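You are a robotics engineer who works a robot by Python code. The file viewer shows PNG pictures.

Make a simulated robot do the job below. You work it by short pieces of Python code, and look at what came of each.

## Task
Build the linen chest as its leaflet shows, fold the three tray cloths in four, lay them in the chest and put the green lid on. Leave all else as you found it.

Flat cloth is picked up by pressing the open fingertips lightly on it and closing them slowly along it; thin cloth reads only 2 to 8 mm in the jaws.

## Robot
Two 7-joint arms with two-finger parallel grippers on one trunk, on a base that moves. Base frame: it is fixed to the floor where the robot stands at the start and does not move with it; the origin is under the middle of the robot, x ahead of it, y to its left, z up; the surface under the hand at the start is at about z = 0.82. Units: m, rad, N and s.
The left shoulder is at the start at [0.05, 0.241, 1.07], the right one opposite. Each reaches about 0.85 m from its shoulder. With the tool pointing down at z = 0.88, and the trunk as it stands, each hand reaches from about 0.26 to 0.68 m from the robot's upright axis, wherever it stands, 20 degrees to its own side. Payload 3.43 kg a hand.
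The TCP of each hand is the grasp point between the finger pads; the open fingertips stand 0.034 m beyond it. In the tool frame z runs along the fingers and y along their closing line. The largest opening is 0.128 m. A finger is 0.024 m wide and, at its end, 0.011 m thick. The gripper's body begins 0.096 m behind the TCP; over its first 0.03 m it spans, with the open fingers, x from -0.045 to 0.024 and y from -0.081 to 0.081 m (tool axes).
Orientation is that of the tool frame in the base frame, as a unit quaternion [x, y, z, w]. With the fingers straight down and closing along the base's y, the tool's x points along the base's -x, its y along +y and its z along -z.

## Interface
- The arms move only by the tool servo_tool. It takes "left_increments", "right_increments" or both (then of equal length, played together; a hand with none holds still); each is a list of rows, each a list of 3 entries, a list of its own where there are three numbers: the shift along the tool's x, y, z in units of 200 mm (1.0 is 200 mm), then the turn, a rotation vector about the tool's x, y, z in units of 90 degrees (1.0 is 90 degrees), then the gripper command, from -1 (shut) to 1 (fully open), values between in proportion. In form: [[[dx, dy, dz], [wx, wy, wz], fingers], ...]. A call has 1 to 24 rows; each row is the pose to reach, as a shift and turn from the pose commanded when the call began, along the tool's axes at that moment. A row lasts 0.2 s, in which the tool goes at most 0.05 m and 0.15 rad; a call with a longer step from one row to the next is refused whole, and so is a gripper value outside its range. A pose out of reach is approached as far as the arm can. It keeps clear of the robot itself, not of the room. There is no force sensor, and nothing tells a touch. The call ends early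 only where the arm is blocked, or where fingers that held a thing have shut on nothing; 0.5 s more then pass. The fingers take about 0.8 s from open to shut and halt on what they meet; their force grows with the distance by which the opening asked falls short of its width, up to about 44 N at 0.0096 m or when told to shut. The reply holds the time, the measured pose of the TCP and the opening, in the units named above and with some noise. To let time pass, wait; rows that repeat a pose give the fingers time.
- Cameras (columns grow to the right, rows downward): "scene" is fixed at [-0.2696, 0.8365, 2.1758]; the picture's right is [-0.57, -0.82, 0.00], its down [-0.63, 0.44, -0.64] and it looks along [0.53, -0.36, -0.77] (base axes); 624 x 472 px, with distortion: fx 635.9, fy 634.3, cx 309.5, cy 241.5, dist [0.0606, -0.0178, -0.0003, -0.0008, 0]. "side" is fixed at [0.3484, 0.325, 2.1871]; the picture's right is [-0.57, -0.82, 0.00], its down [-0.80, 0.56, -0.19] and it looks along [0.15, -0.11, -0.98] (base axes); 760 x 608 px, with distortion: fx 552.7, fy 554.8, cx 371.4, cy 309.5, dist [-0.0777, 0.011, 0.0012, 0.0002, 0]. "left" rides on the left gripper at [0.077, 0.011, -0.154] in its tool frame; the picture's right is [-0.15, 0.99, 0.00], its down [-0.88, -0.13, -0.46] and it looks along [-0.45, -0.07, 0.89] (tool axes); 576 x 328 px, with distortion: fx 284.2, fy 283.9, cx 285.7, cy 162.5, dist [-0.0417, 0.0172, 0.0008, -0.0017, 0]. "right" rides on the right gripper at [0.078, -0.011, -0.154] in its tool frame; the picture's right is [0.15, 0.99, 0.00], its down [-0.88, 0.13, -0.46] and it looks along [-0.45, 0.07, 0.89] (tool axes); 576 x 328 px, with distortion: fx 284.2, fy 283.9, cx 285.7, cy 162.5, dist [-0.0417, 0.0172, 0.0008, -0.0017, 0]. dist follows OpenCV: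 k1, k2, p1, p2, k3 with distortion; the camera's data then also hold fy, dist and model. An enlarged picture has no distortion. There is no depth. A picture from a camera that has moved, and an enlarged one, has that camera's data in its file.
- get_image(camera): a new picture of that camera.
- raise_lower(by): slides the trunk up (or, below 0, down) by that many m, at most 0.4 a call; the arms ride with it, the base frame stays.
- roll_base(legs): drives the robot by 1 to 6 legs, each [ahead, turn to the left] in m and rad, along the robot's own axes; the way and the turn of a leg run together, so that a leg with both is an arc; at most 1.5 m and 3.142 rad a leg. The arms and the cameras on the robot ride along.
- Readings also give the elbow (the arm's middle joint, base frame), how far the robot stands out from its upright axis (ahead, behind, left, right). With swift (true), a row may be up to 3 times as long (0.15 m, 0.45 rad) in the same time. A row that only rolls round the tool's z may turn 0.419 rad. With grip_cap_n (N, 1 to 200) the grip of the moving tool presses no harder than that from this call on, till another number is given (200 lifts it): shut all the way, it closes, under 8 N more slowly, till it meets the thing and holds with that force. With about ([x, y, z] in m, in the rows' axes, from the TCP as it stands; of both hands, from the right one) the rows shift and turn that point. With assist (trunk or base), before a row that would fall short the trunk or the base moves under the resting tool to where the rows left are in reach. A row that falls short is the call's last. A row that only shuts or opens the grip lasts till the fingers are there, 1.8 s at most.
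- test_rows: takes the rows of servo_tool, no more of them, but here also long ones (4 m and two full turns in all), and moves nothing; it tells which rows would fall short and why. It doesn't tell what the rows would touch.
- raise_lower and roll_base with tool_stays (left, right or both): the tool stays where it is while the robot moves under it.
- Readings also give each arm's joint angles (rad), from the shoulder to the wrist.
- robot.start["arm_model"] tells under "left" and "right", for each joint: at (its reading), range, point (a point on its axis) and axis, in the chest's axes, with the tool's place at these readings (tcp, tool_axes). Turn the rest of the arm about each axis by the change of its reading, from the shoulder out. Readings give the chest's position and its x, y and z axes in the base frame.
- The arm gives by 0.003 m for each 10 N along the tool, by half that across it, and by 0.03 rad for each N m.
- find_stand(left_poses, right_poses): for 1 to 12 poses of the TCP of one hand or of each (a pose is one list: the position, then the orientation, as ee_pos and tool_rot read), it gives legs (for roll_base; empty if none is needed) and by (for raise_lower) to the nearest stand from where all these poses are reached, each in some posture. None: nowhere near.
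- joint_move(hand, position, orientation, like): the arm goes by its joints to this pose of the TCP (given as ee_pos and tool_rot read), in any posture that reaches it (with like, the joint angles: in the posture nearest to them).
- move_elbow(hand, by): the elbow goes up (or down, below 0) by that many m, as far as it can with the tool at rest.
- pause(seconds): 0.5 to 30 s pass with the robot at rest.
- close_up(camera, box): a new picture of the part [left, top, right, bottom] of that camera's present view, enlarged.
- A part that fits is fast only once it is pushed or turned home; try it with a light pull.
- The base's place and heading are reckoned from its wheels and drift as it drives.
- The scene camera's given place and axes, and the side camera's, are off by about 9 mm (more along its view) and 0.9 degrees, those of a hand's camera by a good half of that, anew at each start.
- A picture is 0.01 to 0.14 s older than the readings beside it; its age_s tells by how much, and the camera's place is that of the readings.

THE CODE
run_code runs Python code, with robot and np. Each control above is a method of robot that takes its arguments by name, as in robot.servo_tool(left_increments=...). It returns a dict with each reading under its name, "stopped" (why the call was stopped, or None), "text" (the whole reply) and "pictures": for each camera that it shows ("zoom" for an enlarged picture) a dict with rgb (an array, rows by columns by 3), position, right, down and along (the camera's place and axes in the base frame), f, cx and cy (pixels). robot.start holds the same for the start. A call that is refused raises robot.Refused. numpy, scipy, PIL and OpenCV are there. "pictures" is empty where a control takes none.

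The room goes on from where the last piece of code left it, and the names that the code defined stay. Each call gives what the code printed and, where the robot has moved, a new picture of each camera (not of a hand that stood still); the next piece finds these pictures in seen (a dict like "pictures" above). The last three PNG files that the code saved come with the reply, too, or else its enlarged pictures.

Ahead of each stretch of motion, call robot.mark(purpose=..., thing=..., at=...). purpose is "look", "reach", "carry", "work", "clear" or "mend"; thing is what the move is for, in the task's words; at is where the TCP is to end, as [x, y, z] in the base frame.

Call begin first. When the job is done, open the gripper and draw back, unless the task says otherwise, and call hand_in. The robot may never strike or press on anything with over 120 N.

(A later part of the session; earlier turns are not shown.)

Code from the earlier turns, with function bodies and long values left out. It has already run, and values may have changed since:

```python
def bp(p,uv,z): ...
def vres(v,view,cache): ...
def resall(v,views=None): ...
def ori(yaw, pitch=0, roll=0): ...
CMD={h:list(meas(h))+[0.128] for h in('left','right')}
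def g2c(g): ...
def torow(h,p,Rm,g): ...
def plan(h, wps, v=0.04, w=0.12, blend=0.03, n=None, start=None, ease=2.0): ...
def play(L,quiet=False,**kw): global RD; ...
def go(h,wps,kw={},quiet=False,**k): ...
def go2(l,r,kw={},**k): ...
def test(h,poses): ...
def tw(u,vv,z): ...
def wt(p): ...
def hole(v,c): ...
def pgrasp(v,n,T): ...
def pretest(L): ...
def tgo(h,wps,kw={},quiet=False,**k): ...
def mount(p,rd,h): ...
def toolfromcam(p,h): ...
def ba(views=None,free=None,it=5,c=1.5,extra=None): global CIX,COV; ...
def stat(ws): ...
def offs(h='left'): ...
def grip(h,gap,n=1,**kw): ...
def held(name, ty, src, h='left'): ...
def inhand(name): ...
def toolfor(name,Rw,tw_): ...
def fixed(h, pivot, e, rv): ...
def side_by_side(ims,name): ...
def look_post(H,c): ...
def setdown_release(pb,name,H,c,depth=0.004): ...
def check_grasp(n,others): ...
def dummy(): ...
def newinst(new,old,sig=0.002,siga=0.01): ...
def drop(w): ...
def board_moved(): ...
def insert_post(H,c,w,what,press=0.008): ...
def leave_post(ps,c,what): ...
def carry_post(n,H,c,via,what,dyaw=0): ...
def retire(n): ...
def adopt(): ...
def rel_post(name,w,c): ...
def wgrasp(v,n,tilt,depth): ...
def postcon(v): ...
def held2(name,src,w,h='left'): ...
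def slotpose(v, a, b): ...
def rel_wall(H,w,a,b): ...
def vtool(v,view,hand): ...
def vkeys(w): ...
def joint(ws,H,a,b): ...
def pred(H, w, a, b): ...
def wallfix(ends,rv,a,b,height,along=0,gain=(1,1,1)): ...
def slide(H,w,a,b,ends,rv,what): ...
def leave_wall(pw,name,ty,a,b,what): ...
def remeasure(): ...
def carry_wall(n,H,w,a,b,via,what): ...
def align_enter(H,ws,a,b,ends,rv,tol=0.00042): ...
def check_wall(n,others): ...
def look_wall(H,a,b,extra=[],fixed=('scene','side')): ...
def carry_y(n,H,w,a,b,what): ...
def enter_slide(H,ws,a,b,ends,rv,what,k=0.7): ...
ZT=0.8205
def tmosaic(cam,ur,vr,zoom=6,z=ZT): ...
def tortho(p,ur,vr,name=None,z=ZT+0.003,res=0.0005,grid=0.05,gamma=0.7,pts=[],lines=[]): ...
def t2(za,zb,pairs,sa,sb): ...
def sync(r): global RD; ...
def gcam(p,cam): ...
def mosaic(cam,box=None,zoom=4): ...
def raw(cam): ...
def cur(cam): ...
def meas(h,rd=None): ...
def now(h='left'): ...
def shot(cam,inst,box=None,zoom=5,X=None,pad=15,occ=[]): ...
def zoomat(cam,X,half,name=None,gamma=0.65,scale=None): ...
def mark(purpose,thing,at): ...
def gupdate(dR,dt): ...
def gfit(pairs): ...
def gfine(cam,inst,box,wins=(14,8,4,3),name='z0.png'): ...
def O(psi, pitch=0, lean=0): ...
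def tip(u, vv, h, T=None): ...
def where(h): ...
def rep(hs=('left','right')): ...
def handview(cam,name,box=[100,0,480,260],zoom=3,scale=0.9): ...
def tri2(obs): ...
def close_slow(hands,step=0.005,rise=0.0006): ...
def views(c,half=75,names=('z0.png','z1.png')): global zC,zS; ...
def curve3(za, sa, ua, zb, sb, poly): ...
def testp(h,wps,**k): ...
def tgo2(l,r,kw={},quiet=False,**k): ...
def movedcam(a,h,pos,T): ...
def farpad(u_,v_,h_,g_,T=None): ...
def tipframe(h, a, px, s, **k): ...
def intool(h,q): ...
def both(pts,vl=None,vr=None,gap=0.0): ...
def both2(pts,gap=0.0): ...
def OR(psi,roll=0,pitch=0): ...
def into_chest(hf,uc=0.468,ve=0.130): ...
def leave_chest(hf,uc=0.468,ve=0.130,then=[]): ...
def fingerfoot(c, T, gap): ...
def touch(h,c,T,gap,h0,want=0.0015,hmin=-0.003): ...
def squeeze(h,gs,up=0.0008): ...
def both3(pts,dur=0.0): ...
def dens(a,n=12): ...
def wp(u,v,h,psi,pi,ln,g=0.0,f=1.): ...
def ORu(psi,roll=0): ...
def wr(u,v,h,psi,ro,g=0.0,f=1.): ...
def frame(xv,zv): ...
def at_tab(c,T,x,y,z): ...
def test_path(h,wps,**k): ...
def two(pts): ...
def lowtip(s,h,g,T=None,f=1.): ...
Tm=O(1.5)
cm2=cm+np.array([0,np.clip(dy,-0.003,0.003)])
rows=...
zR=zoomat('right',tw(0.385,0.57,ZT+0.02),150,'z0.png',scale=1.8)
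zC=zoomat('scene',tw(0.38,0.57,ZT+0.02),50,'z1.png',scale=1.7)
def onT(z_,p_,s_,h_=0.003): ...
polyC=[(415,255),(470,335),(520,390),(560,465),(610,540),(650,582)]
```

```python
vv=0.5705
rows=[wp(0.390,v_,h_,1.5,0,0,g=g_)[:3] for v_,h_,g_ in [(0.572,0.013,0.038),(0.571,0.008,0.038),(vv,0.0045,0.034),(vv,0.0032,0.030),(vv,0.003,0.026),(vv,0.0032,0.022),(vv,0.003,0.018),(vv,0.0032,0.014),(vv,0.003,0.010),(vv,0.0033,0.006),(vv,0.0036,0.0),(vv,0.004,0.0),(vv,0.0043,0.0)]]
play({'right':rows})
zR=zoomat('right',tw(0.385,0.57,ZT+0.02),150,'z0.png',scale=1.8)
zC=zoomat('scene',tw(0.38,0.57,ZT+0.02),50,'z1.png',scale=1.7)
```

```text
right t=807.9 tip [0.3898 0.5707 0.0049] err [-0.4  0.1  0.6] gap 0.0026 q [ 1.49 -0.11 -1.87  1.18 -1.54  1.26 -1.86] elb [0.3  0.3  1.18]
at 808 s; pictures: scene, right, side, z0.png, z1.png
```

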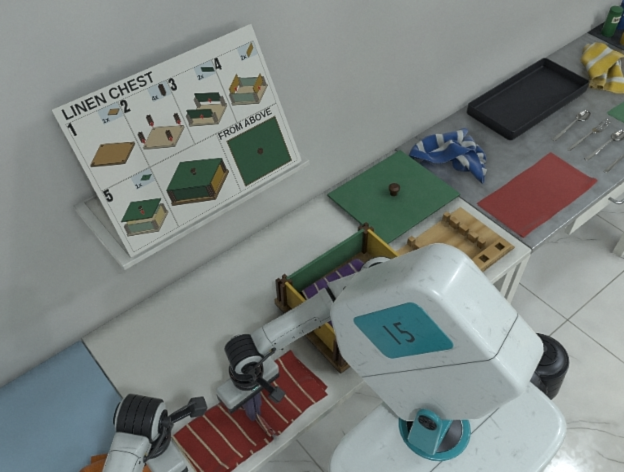

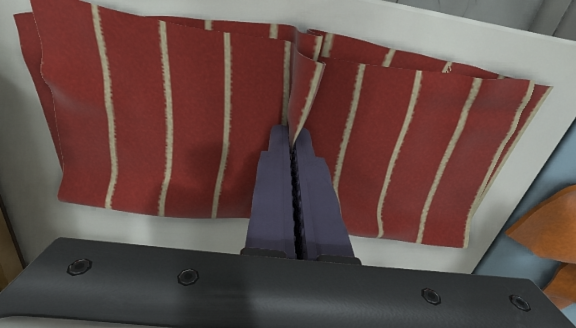

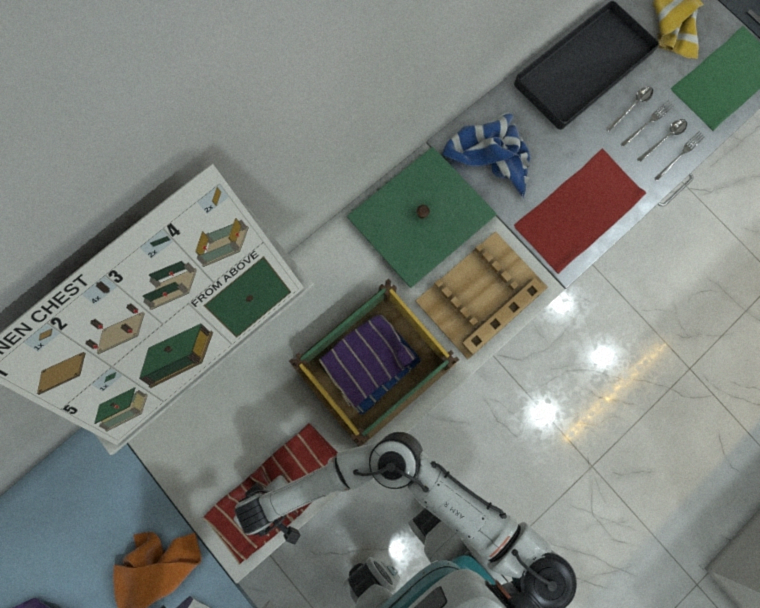

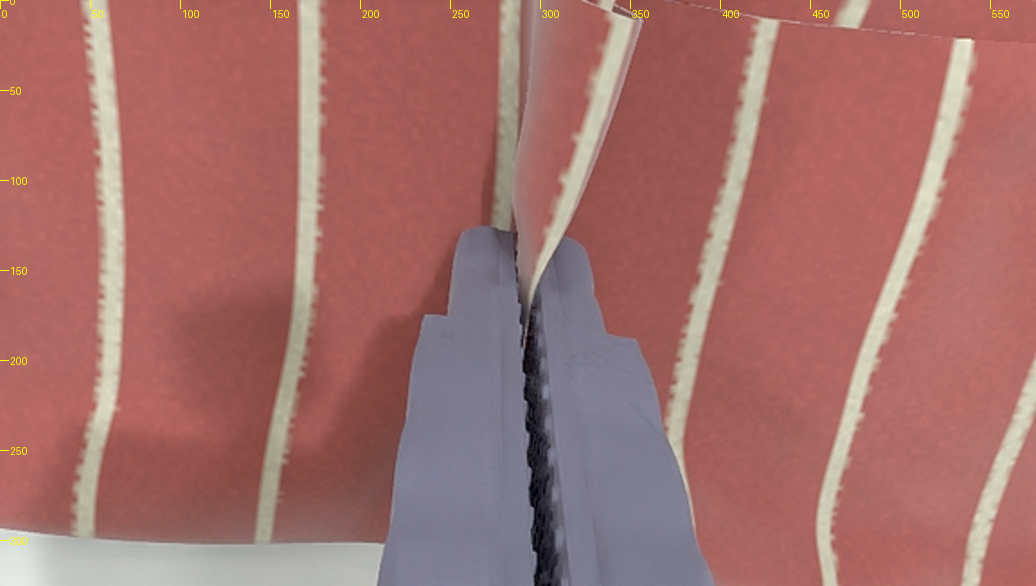

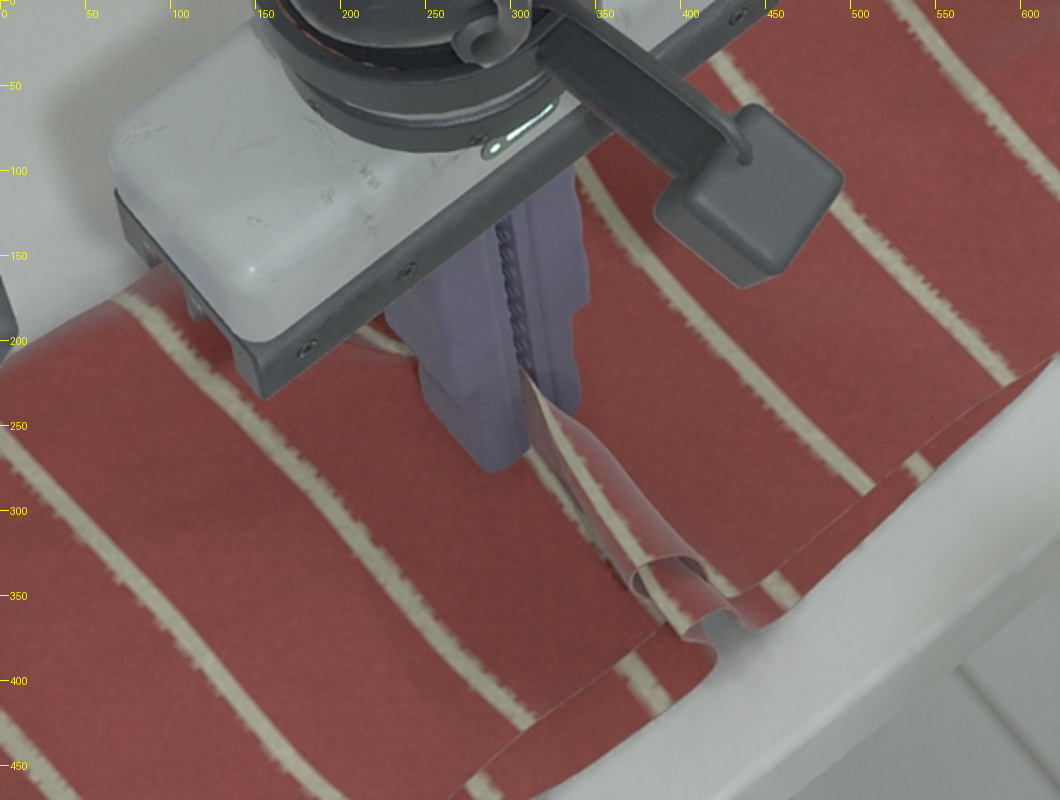

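```python
W=[wp(0.393,0.562,0.075,0,0,0)]
mark('work','tray cloth',W[-1][0])
tgo('right',W,v=0.022)
views((0.39,0.562,ZT+0.04),75)
a=handview('right','z2.png',box=[60,0,520,328],zoom=3,scale=0.7)
```

```text
right t=809.3 tip [0.3926 0.5618 0.0758] err [-0.4 -0.4  0.8] gap 0.0026 q [ 1.61 -0.05 -1.79  1.27 -1.47  1.37 -1.83] elb [0.3  0.28 1.22]
at 809 s; pictures: scene, right, side, z0.png, z1.png, z2.png
```

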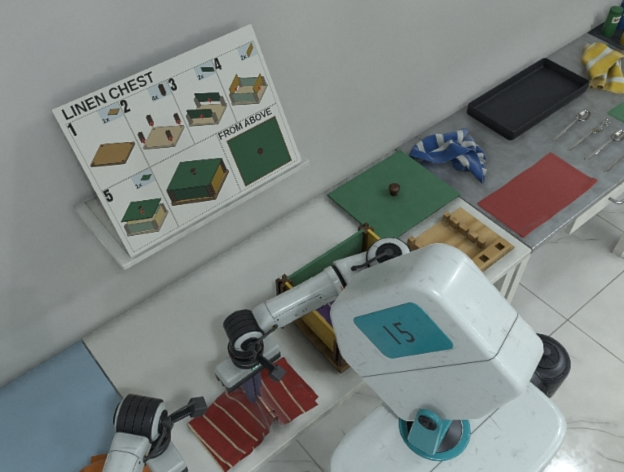

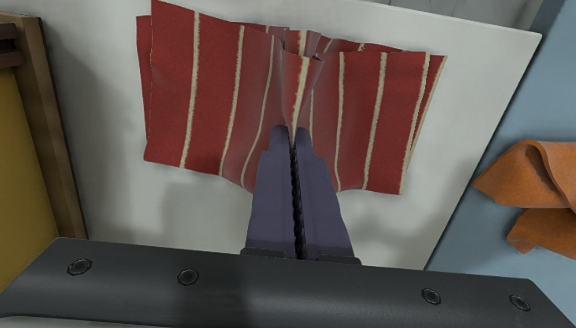

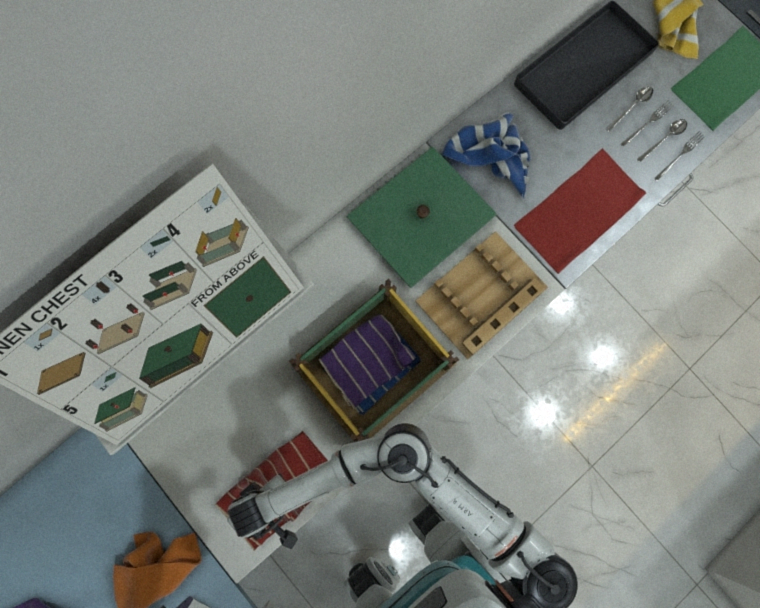

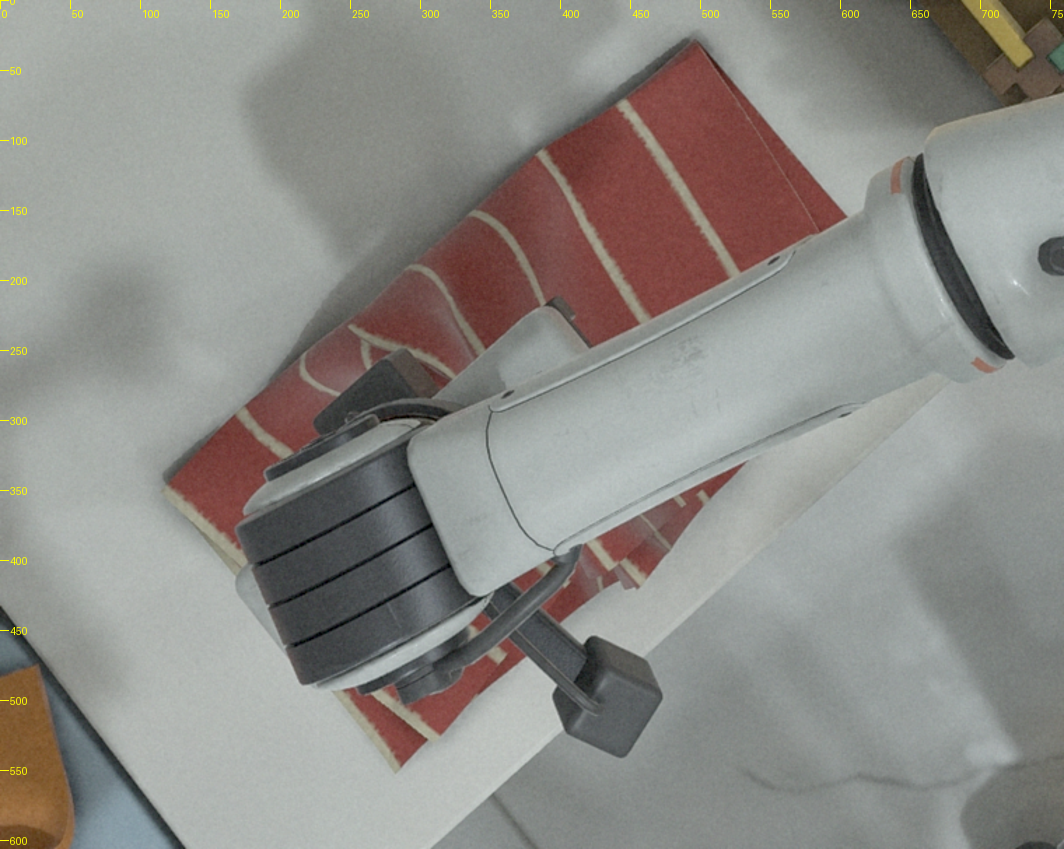

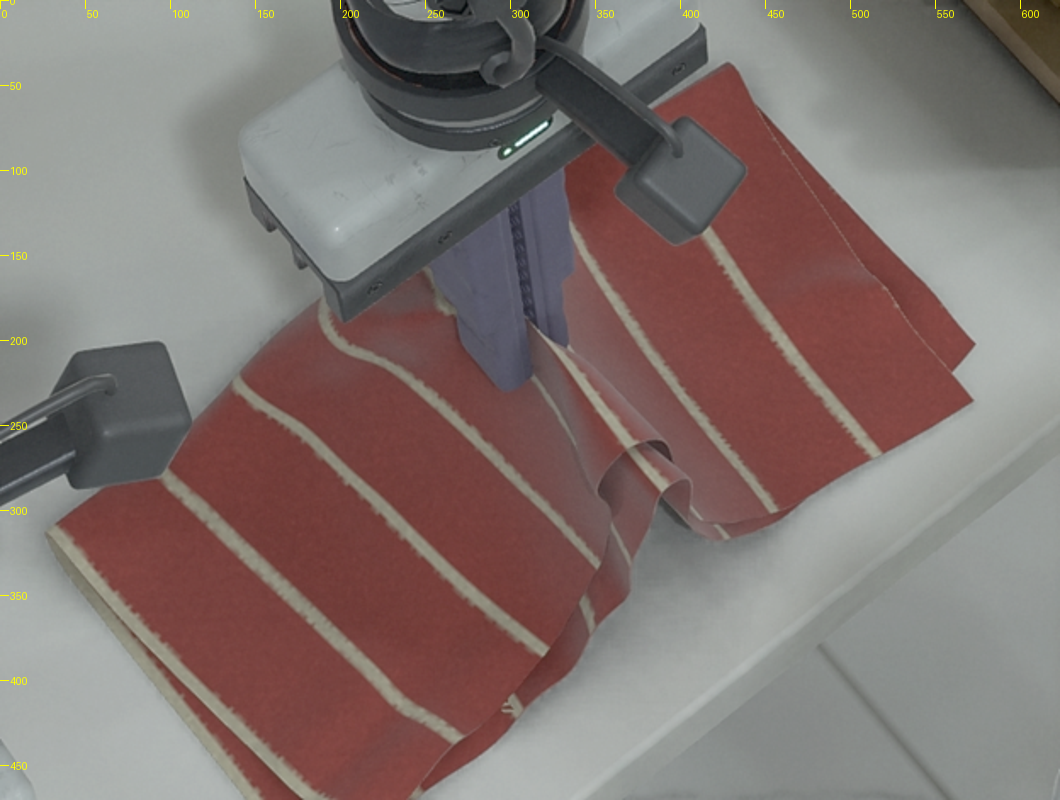

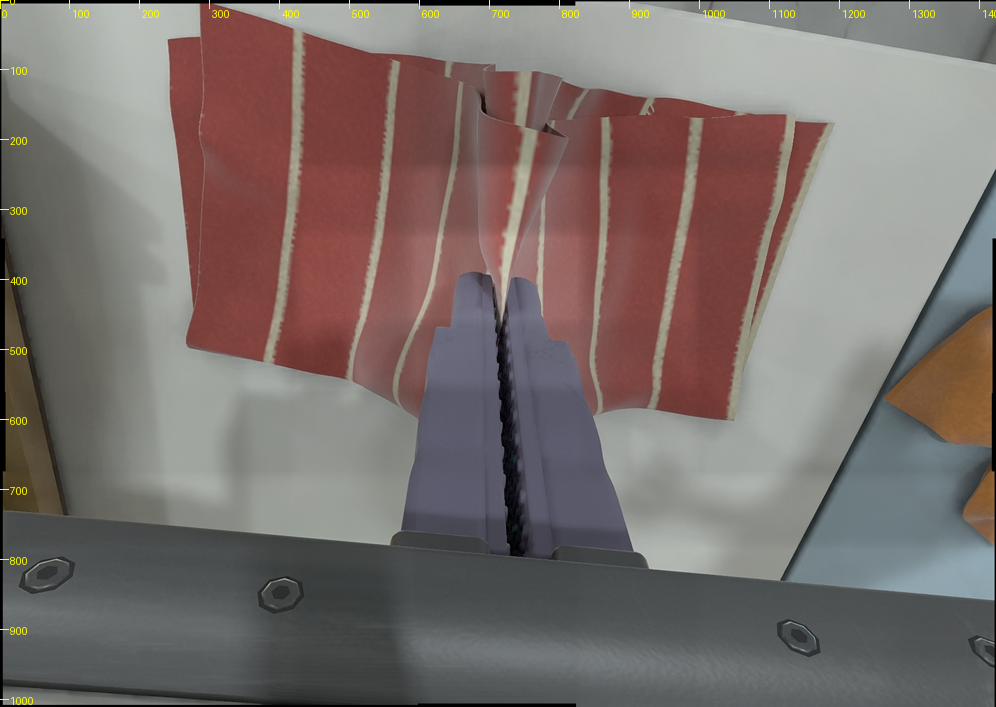

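```python
hf,uc,ve=0.036,0.478,0.132
W=[]
for u_,v_,h_,ro in [(0.402,0.548,0.13,0),(0.44,0.505,0.178,1),(0.47,0.425,0.192,4),(uc,0.335,0.185,10),(uc,0.255,0.148,16)]:
    T=OR(0,ro);W.append((tip(u_,v_,h_,T),T,0.0))
mark('carry','tray cloth',tip(uc,ve,hf+0.016,OR(0,20)))
tgo('right',W,v=0.024,blend=0.04)
views((0.475,0.32,ZT+0.10),75)
a=handview('right','z2.png',box=[100,0,576,328],zoom=3,scale=0.7)
```

```text
right t=813.5 tip [0.4784 0.2546 0.1475] err [ 0.4 -0.4 -0.5] gap 0.0026 q [ 1.63  0.82 -1.62  1.41 -1.29  1.41 -2.57] elb [0.22 0.03 1.23]
at 814 s; pictures: scene, right, side, z0.png, z1.png, z2.png
```

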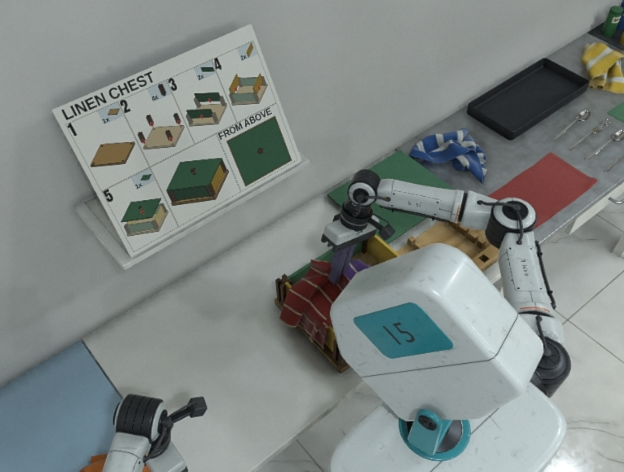

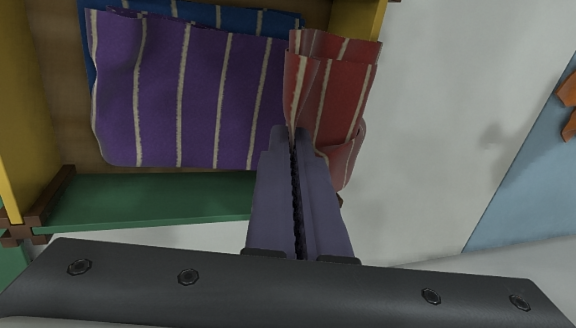

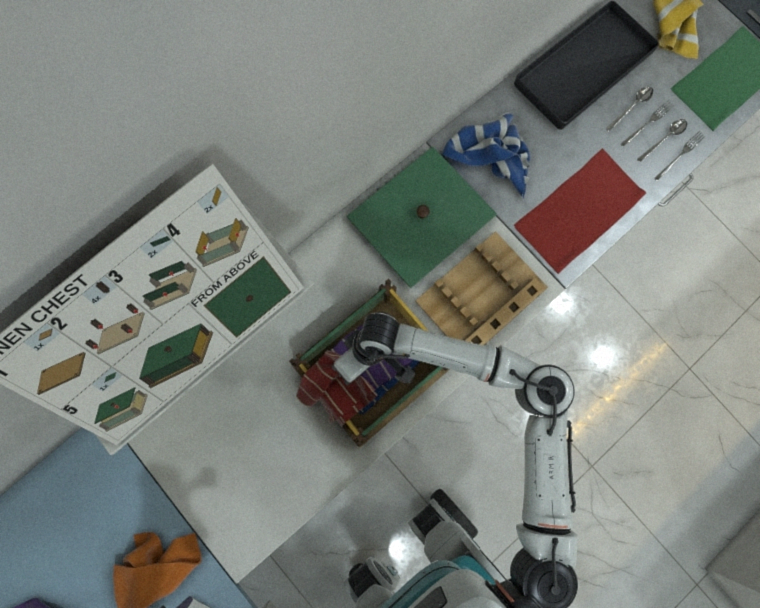

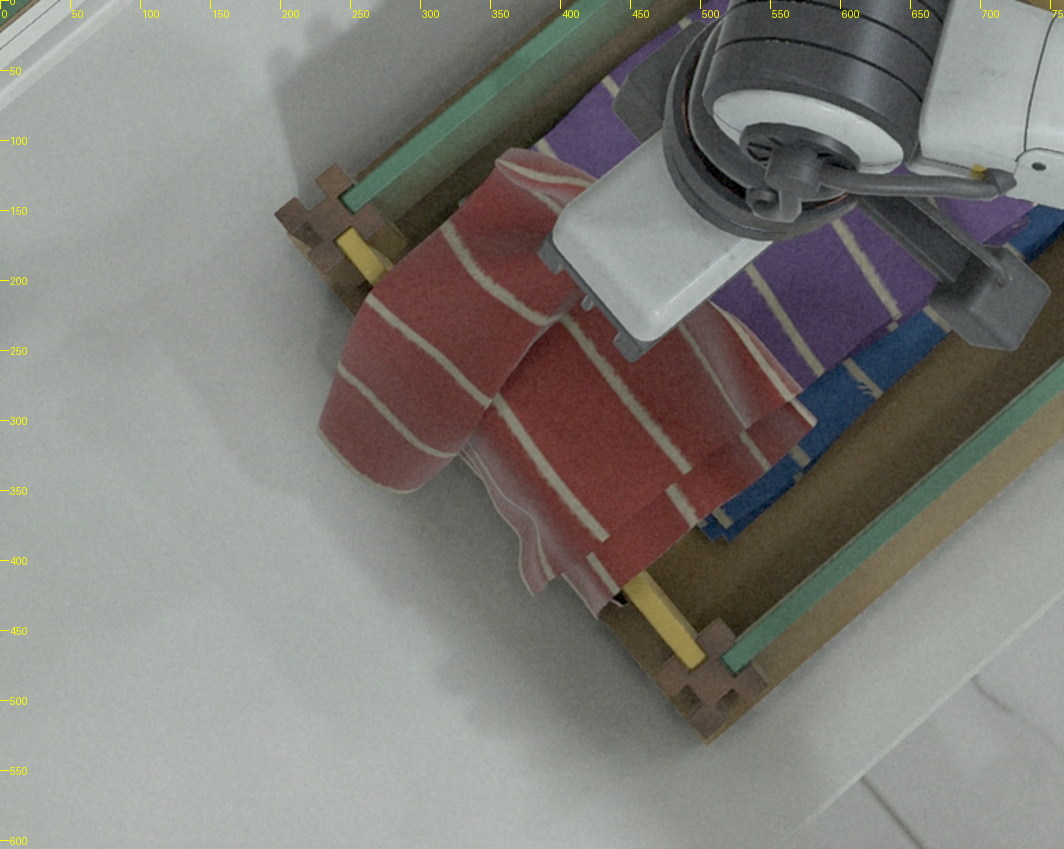

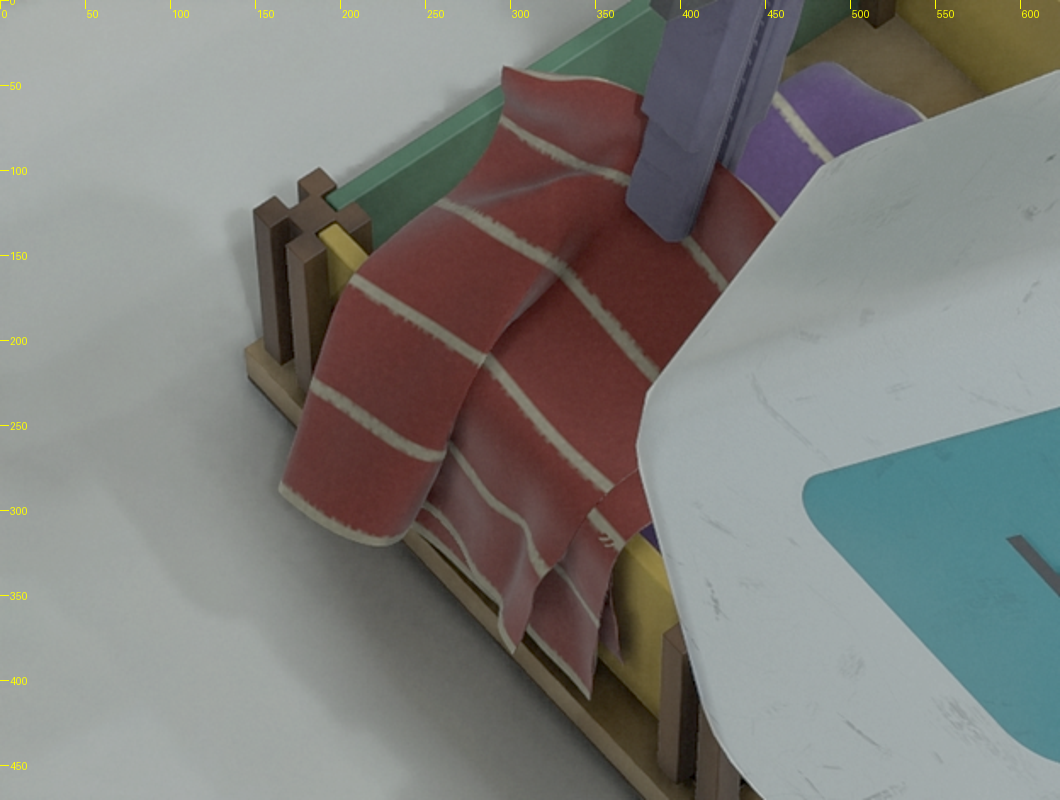

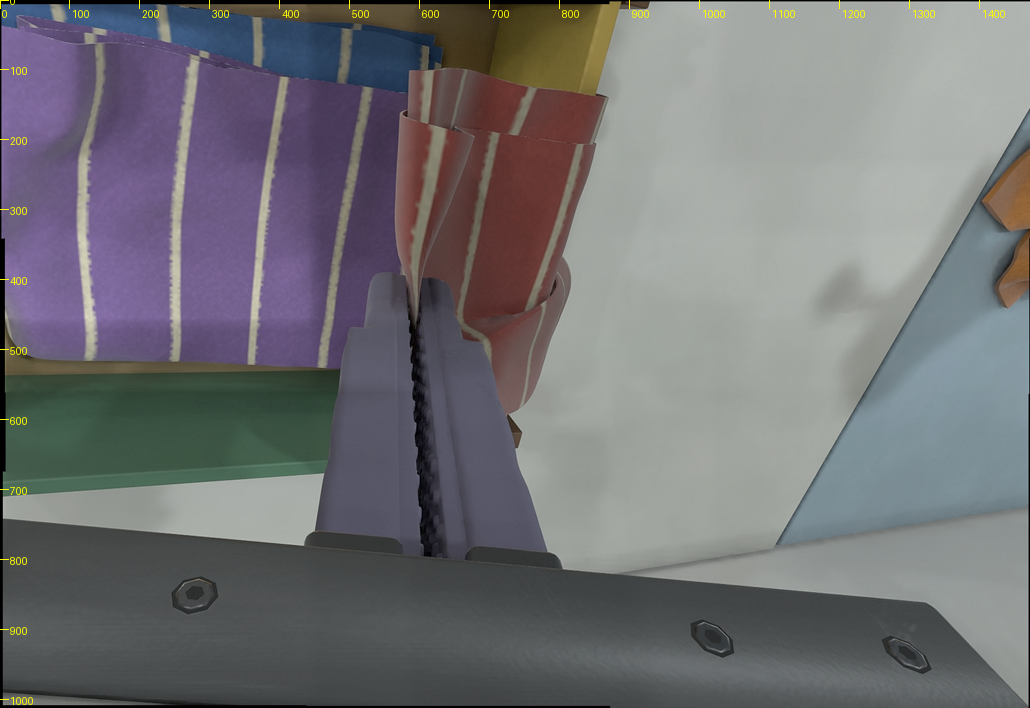

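```python
W=[]
for u_,v_,h_,ro in [(uc,0.215,0.128,18),(uc,0.188,0.112,20)]:
    T=OR(0,ro);W.append((tip(u_,v_,h_,T),T,0.0))
tgo('right',W,v=0.014,blend=0.02)
views((0.475,0.27,ZT+0.09),70)
a=handview('right','z2.png',box=[100,0,576,328],zoom=3,scale=0.7)
```

```text
right t=816.2 tip [0.4778 0.1879 0.1106] err [-0.3 -0.3 -1.4] gap 0.0026 q [ 1.52  0.94 -1.6   1.3  -1.24  1.38 -2.82] elb [0.19 0.   1.2 ]
at 817 s; pictures: scene, right, side, z0.png, z1.png, z2.png
```

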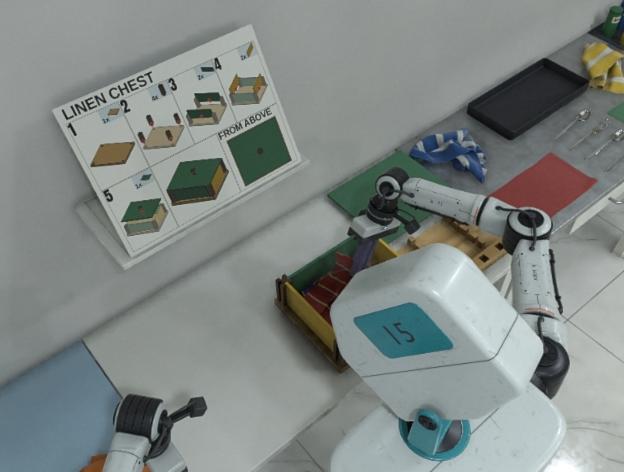

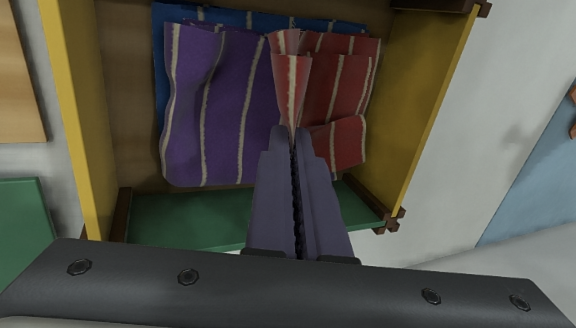

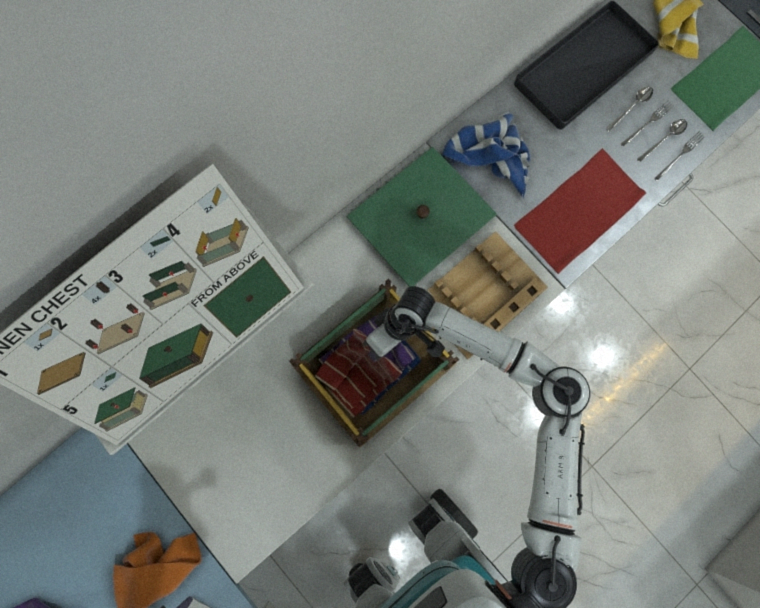

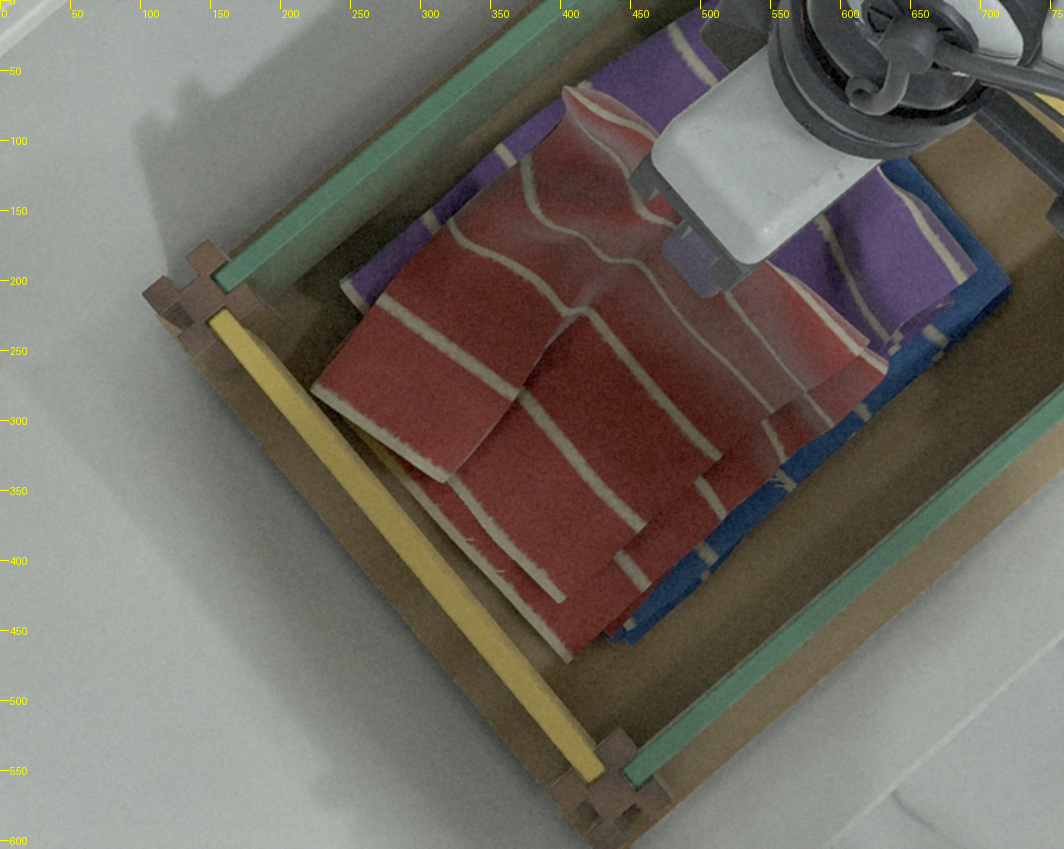

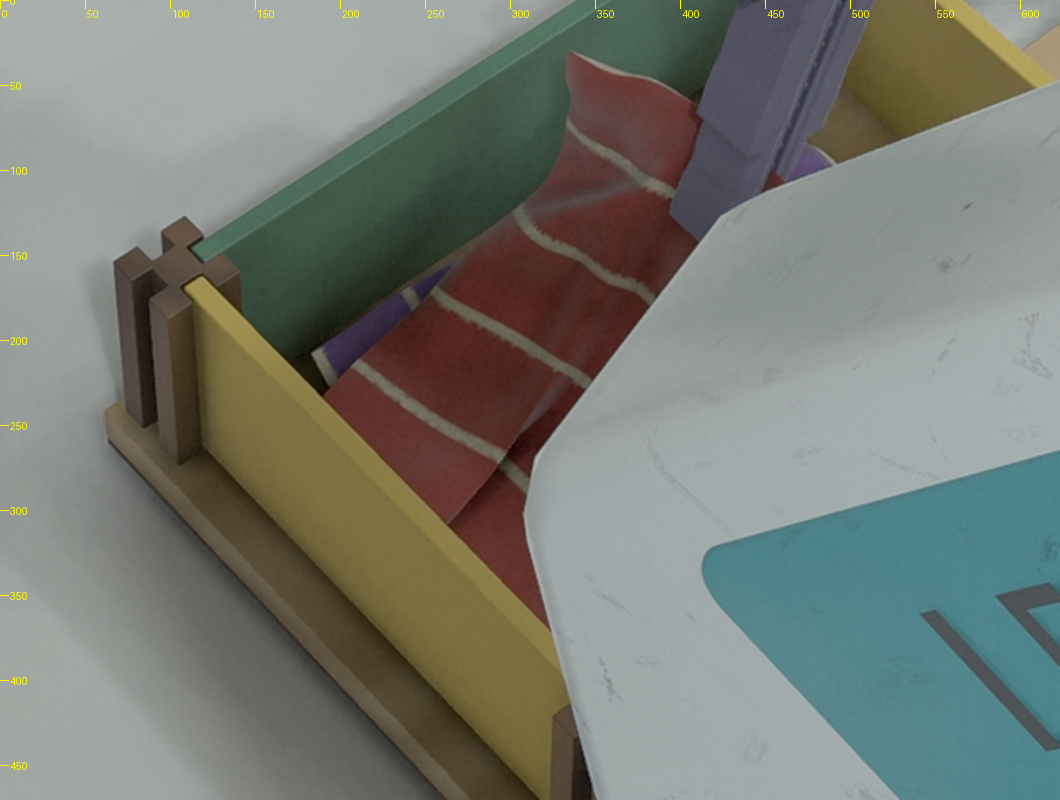

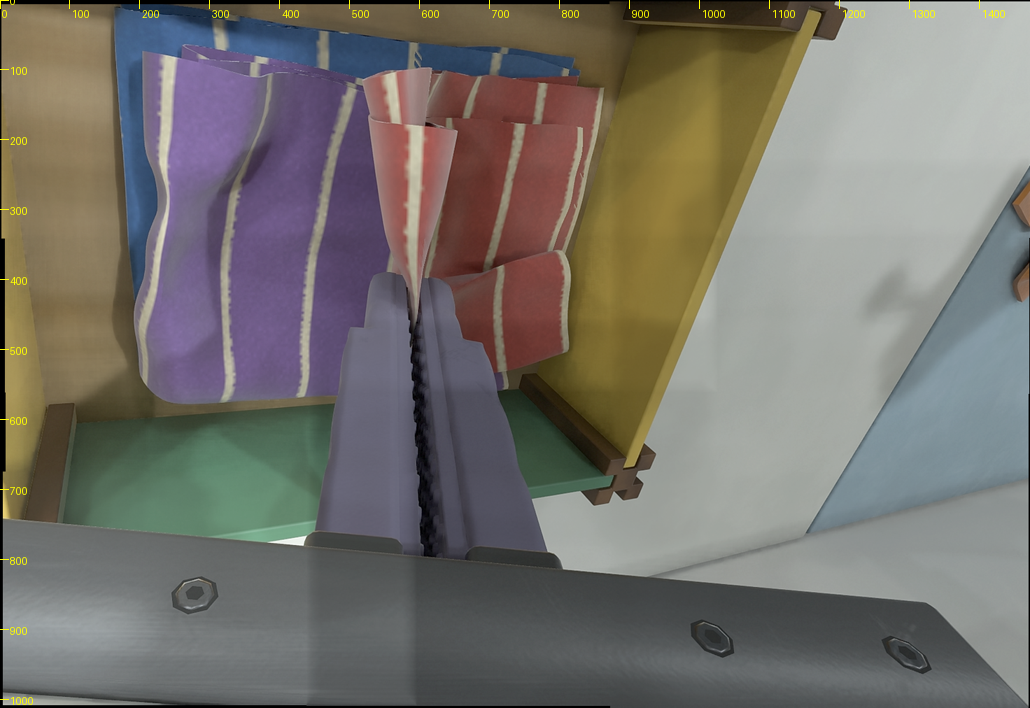

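```python
W=[]
for u_,v_,h_,ro in [(uc+0.002,0.158,0.084,20),(uc+0.003,0.135,0.052,20)]:
    T=OR(0,ro);W.append((tip(u_,v_,h_,T),T,0.0))
tgo('right',W,v=0.016,blend=0.02)
views((0.475,0.22,ZT+0.05),65)
a=handview('right','z2.png',box=[100,0,576,328],zoom=3,scale=0.7)
```

```text
right t=818.5 tip [0.4815 0.1348 0.0509] err [ 0.5 -0.5 -1.2] gap 0.0026 q [ 1.33  0.94 -1.46  1.12 -1.3   1.37 -3.02] elb [0.19 0.   1.17]
at 819 s; pictures: scene, right, side, z0.png, z1.png, z2.png
```

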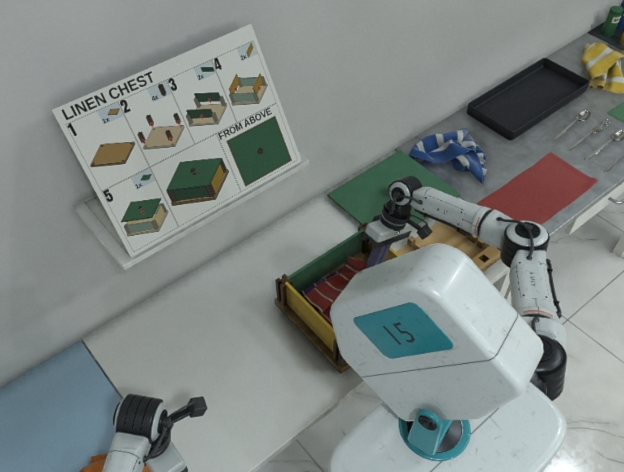

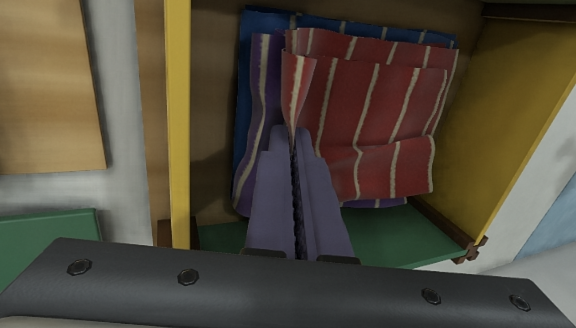

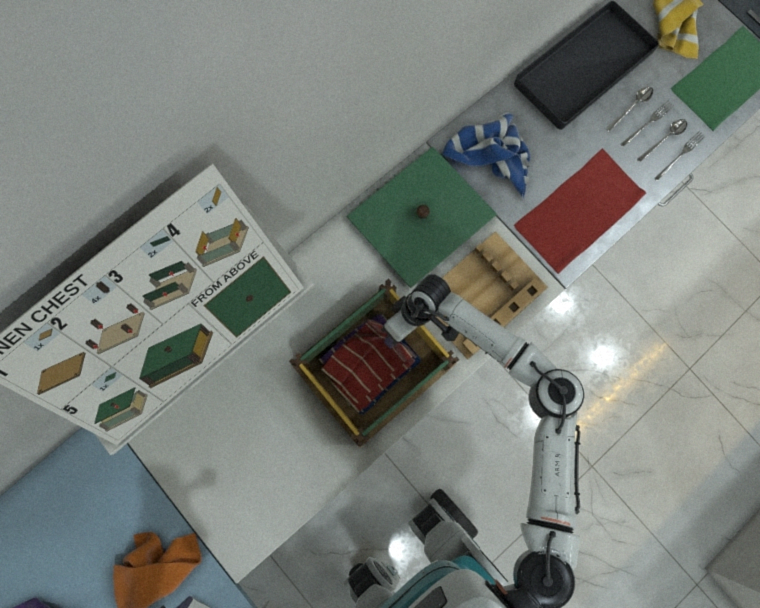

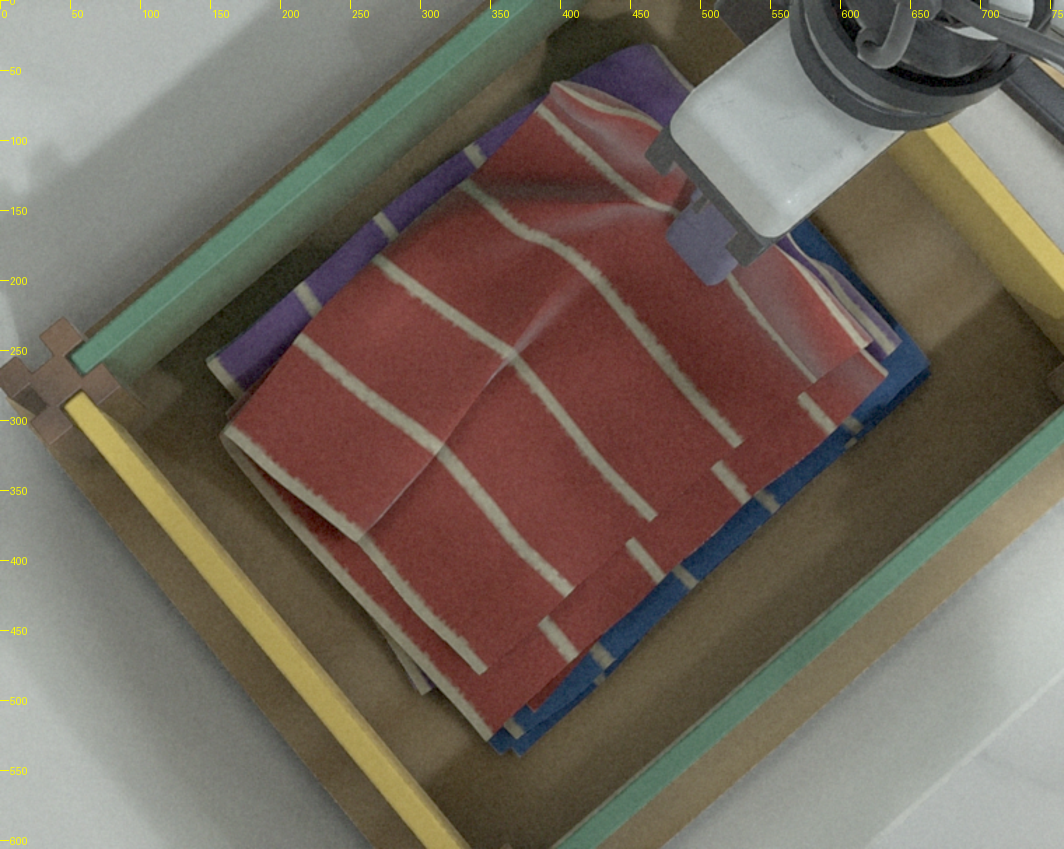

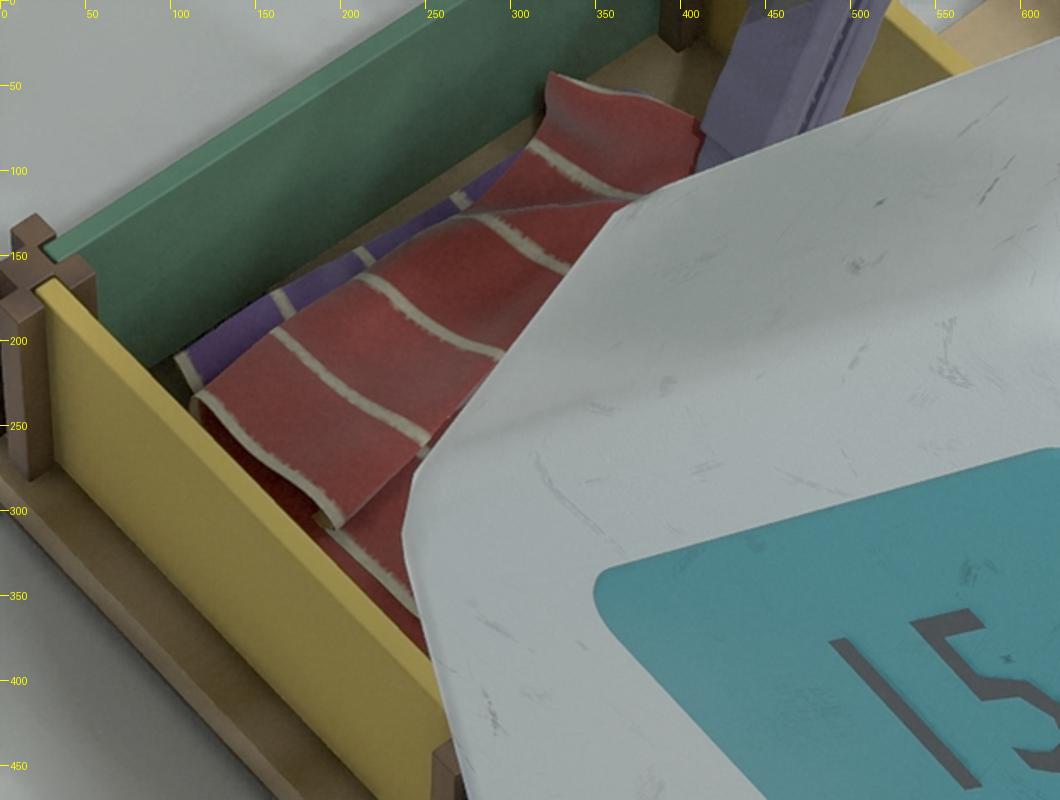

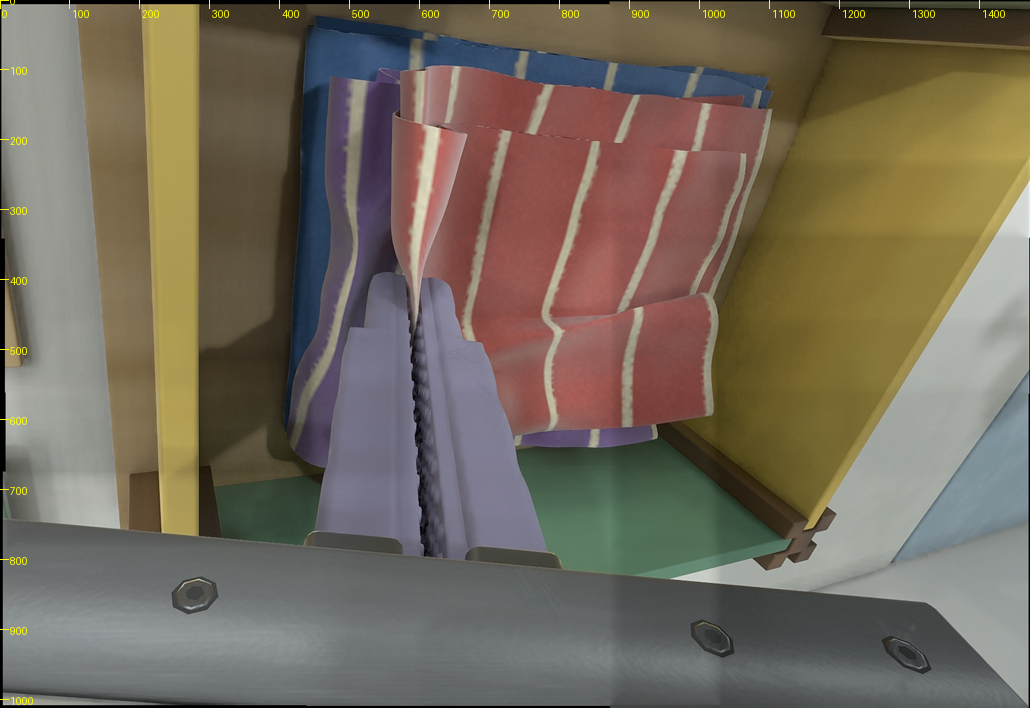

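```python
uc=0.481;ve=0.135
T=OR(0,20);T2=OR(-8,14)
W=[(tip(uc,ve-0.02,hf+0.05,T),T,0.024,0.5),(tip(uc-0.01,ve-0.005,0.16,T2),T2,0.03),wp(0.36,0.13,0.22,-20,0,5,g=0.03)]
mark('clear','tray cloth',W[-1][0])
play({'right':[(CMD['right'][0]+[0,0,0.003],CMD['right'][1],0.024)]*2},quiet=True)
tgo('right',W,v=0.035,blend=0.03)
views((0.472,0.21,ZT+0.04),65)
tortho(tmosaic('side',(0.34,0.62),(0.03,0.37)),(0.34,0.62),(0.03,0.37),'z2.png',z=ZT+0.04)
```

```text
right t=822.2 tip [0.3598 0.1289 0.2194] err [-0.5 -1.2 -0.7] gap 0.0296 q [ 1.55  1.26 -1.23  1.96 -1.52  1.79 -2.09] elb [ 0.11 -0.05  1.22]
at 822 s; pictures: scene, right, side, z0.png, z1.png, z2.png
```

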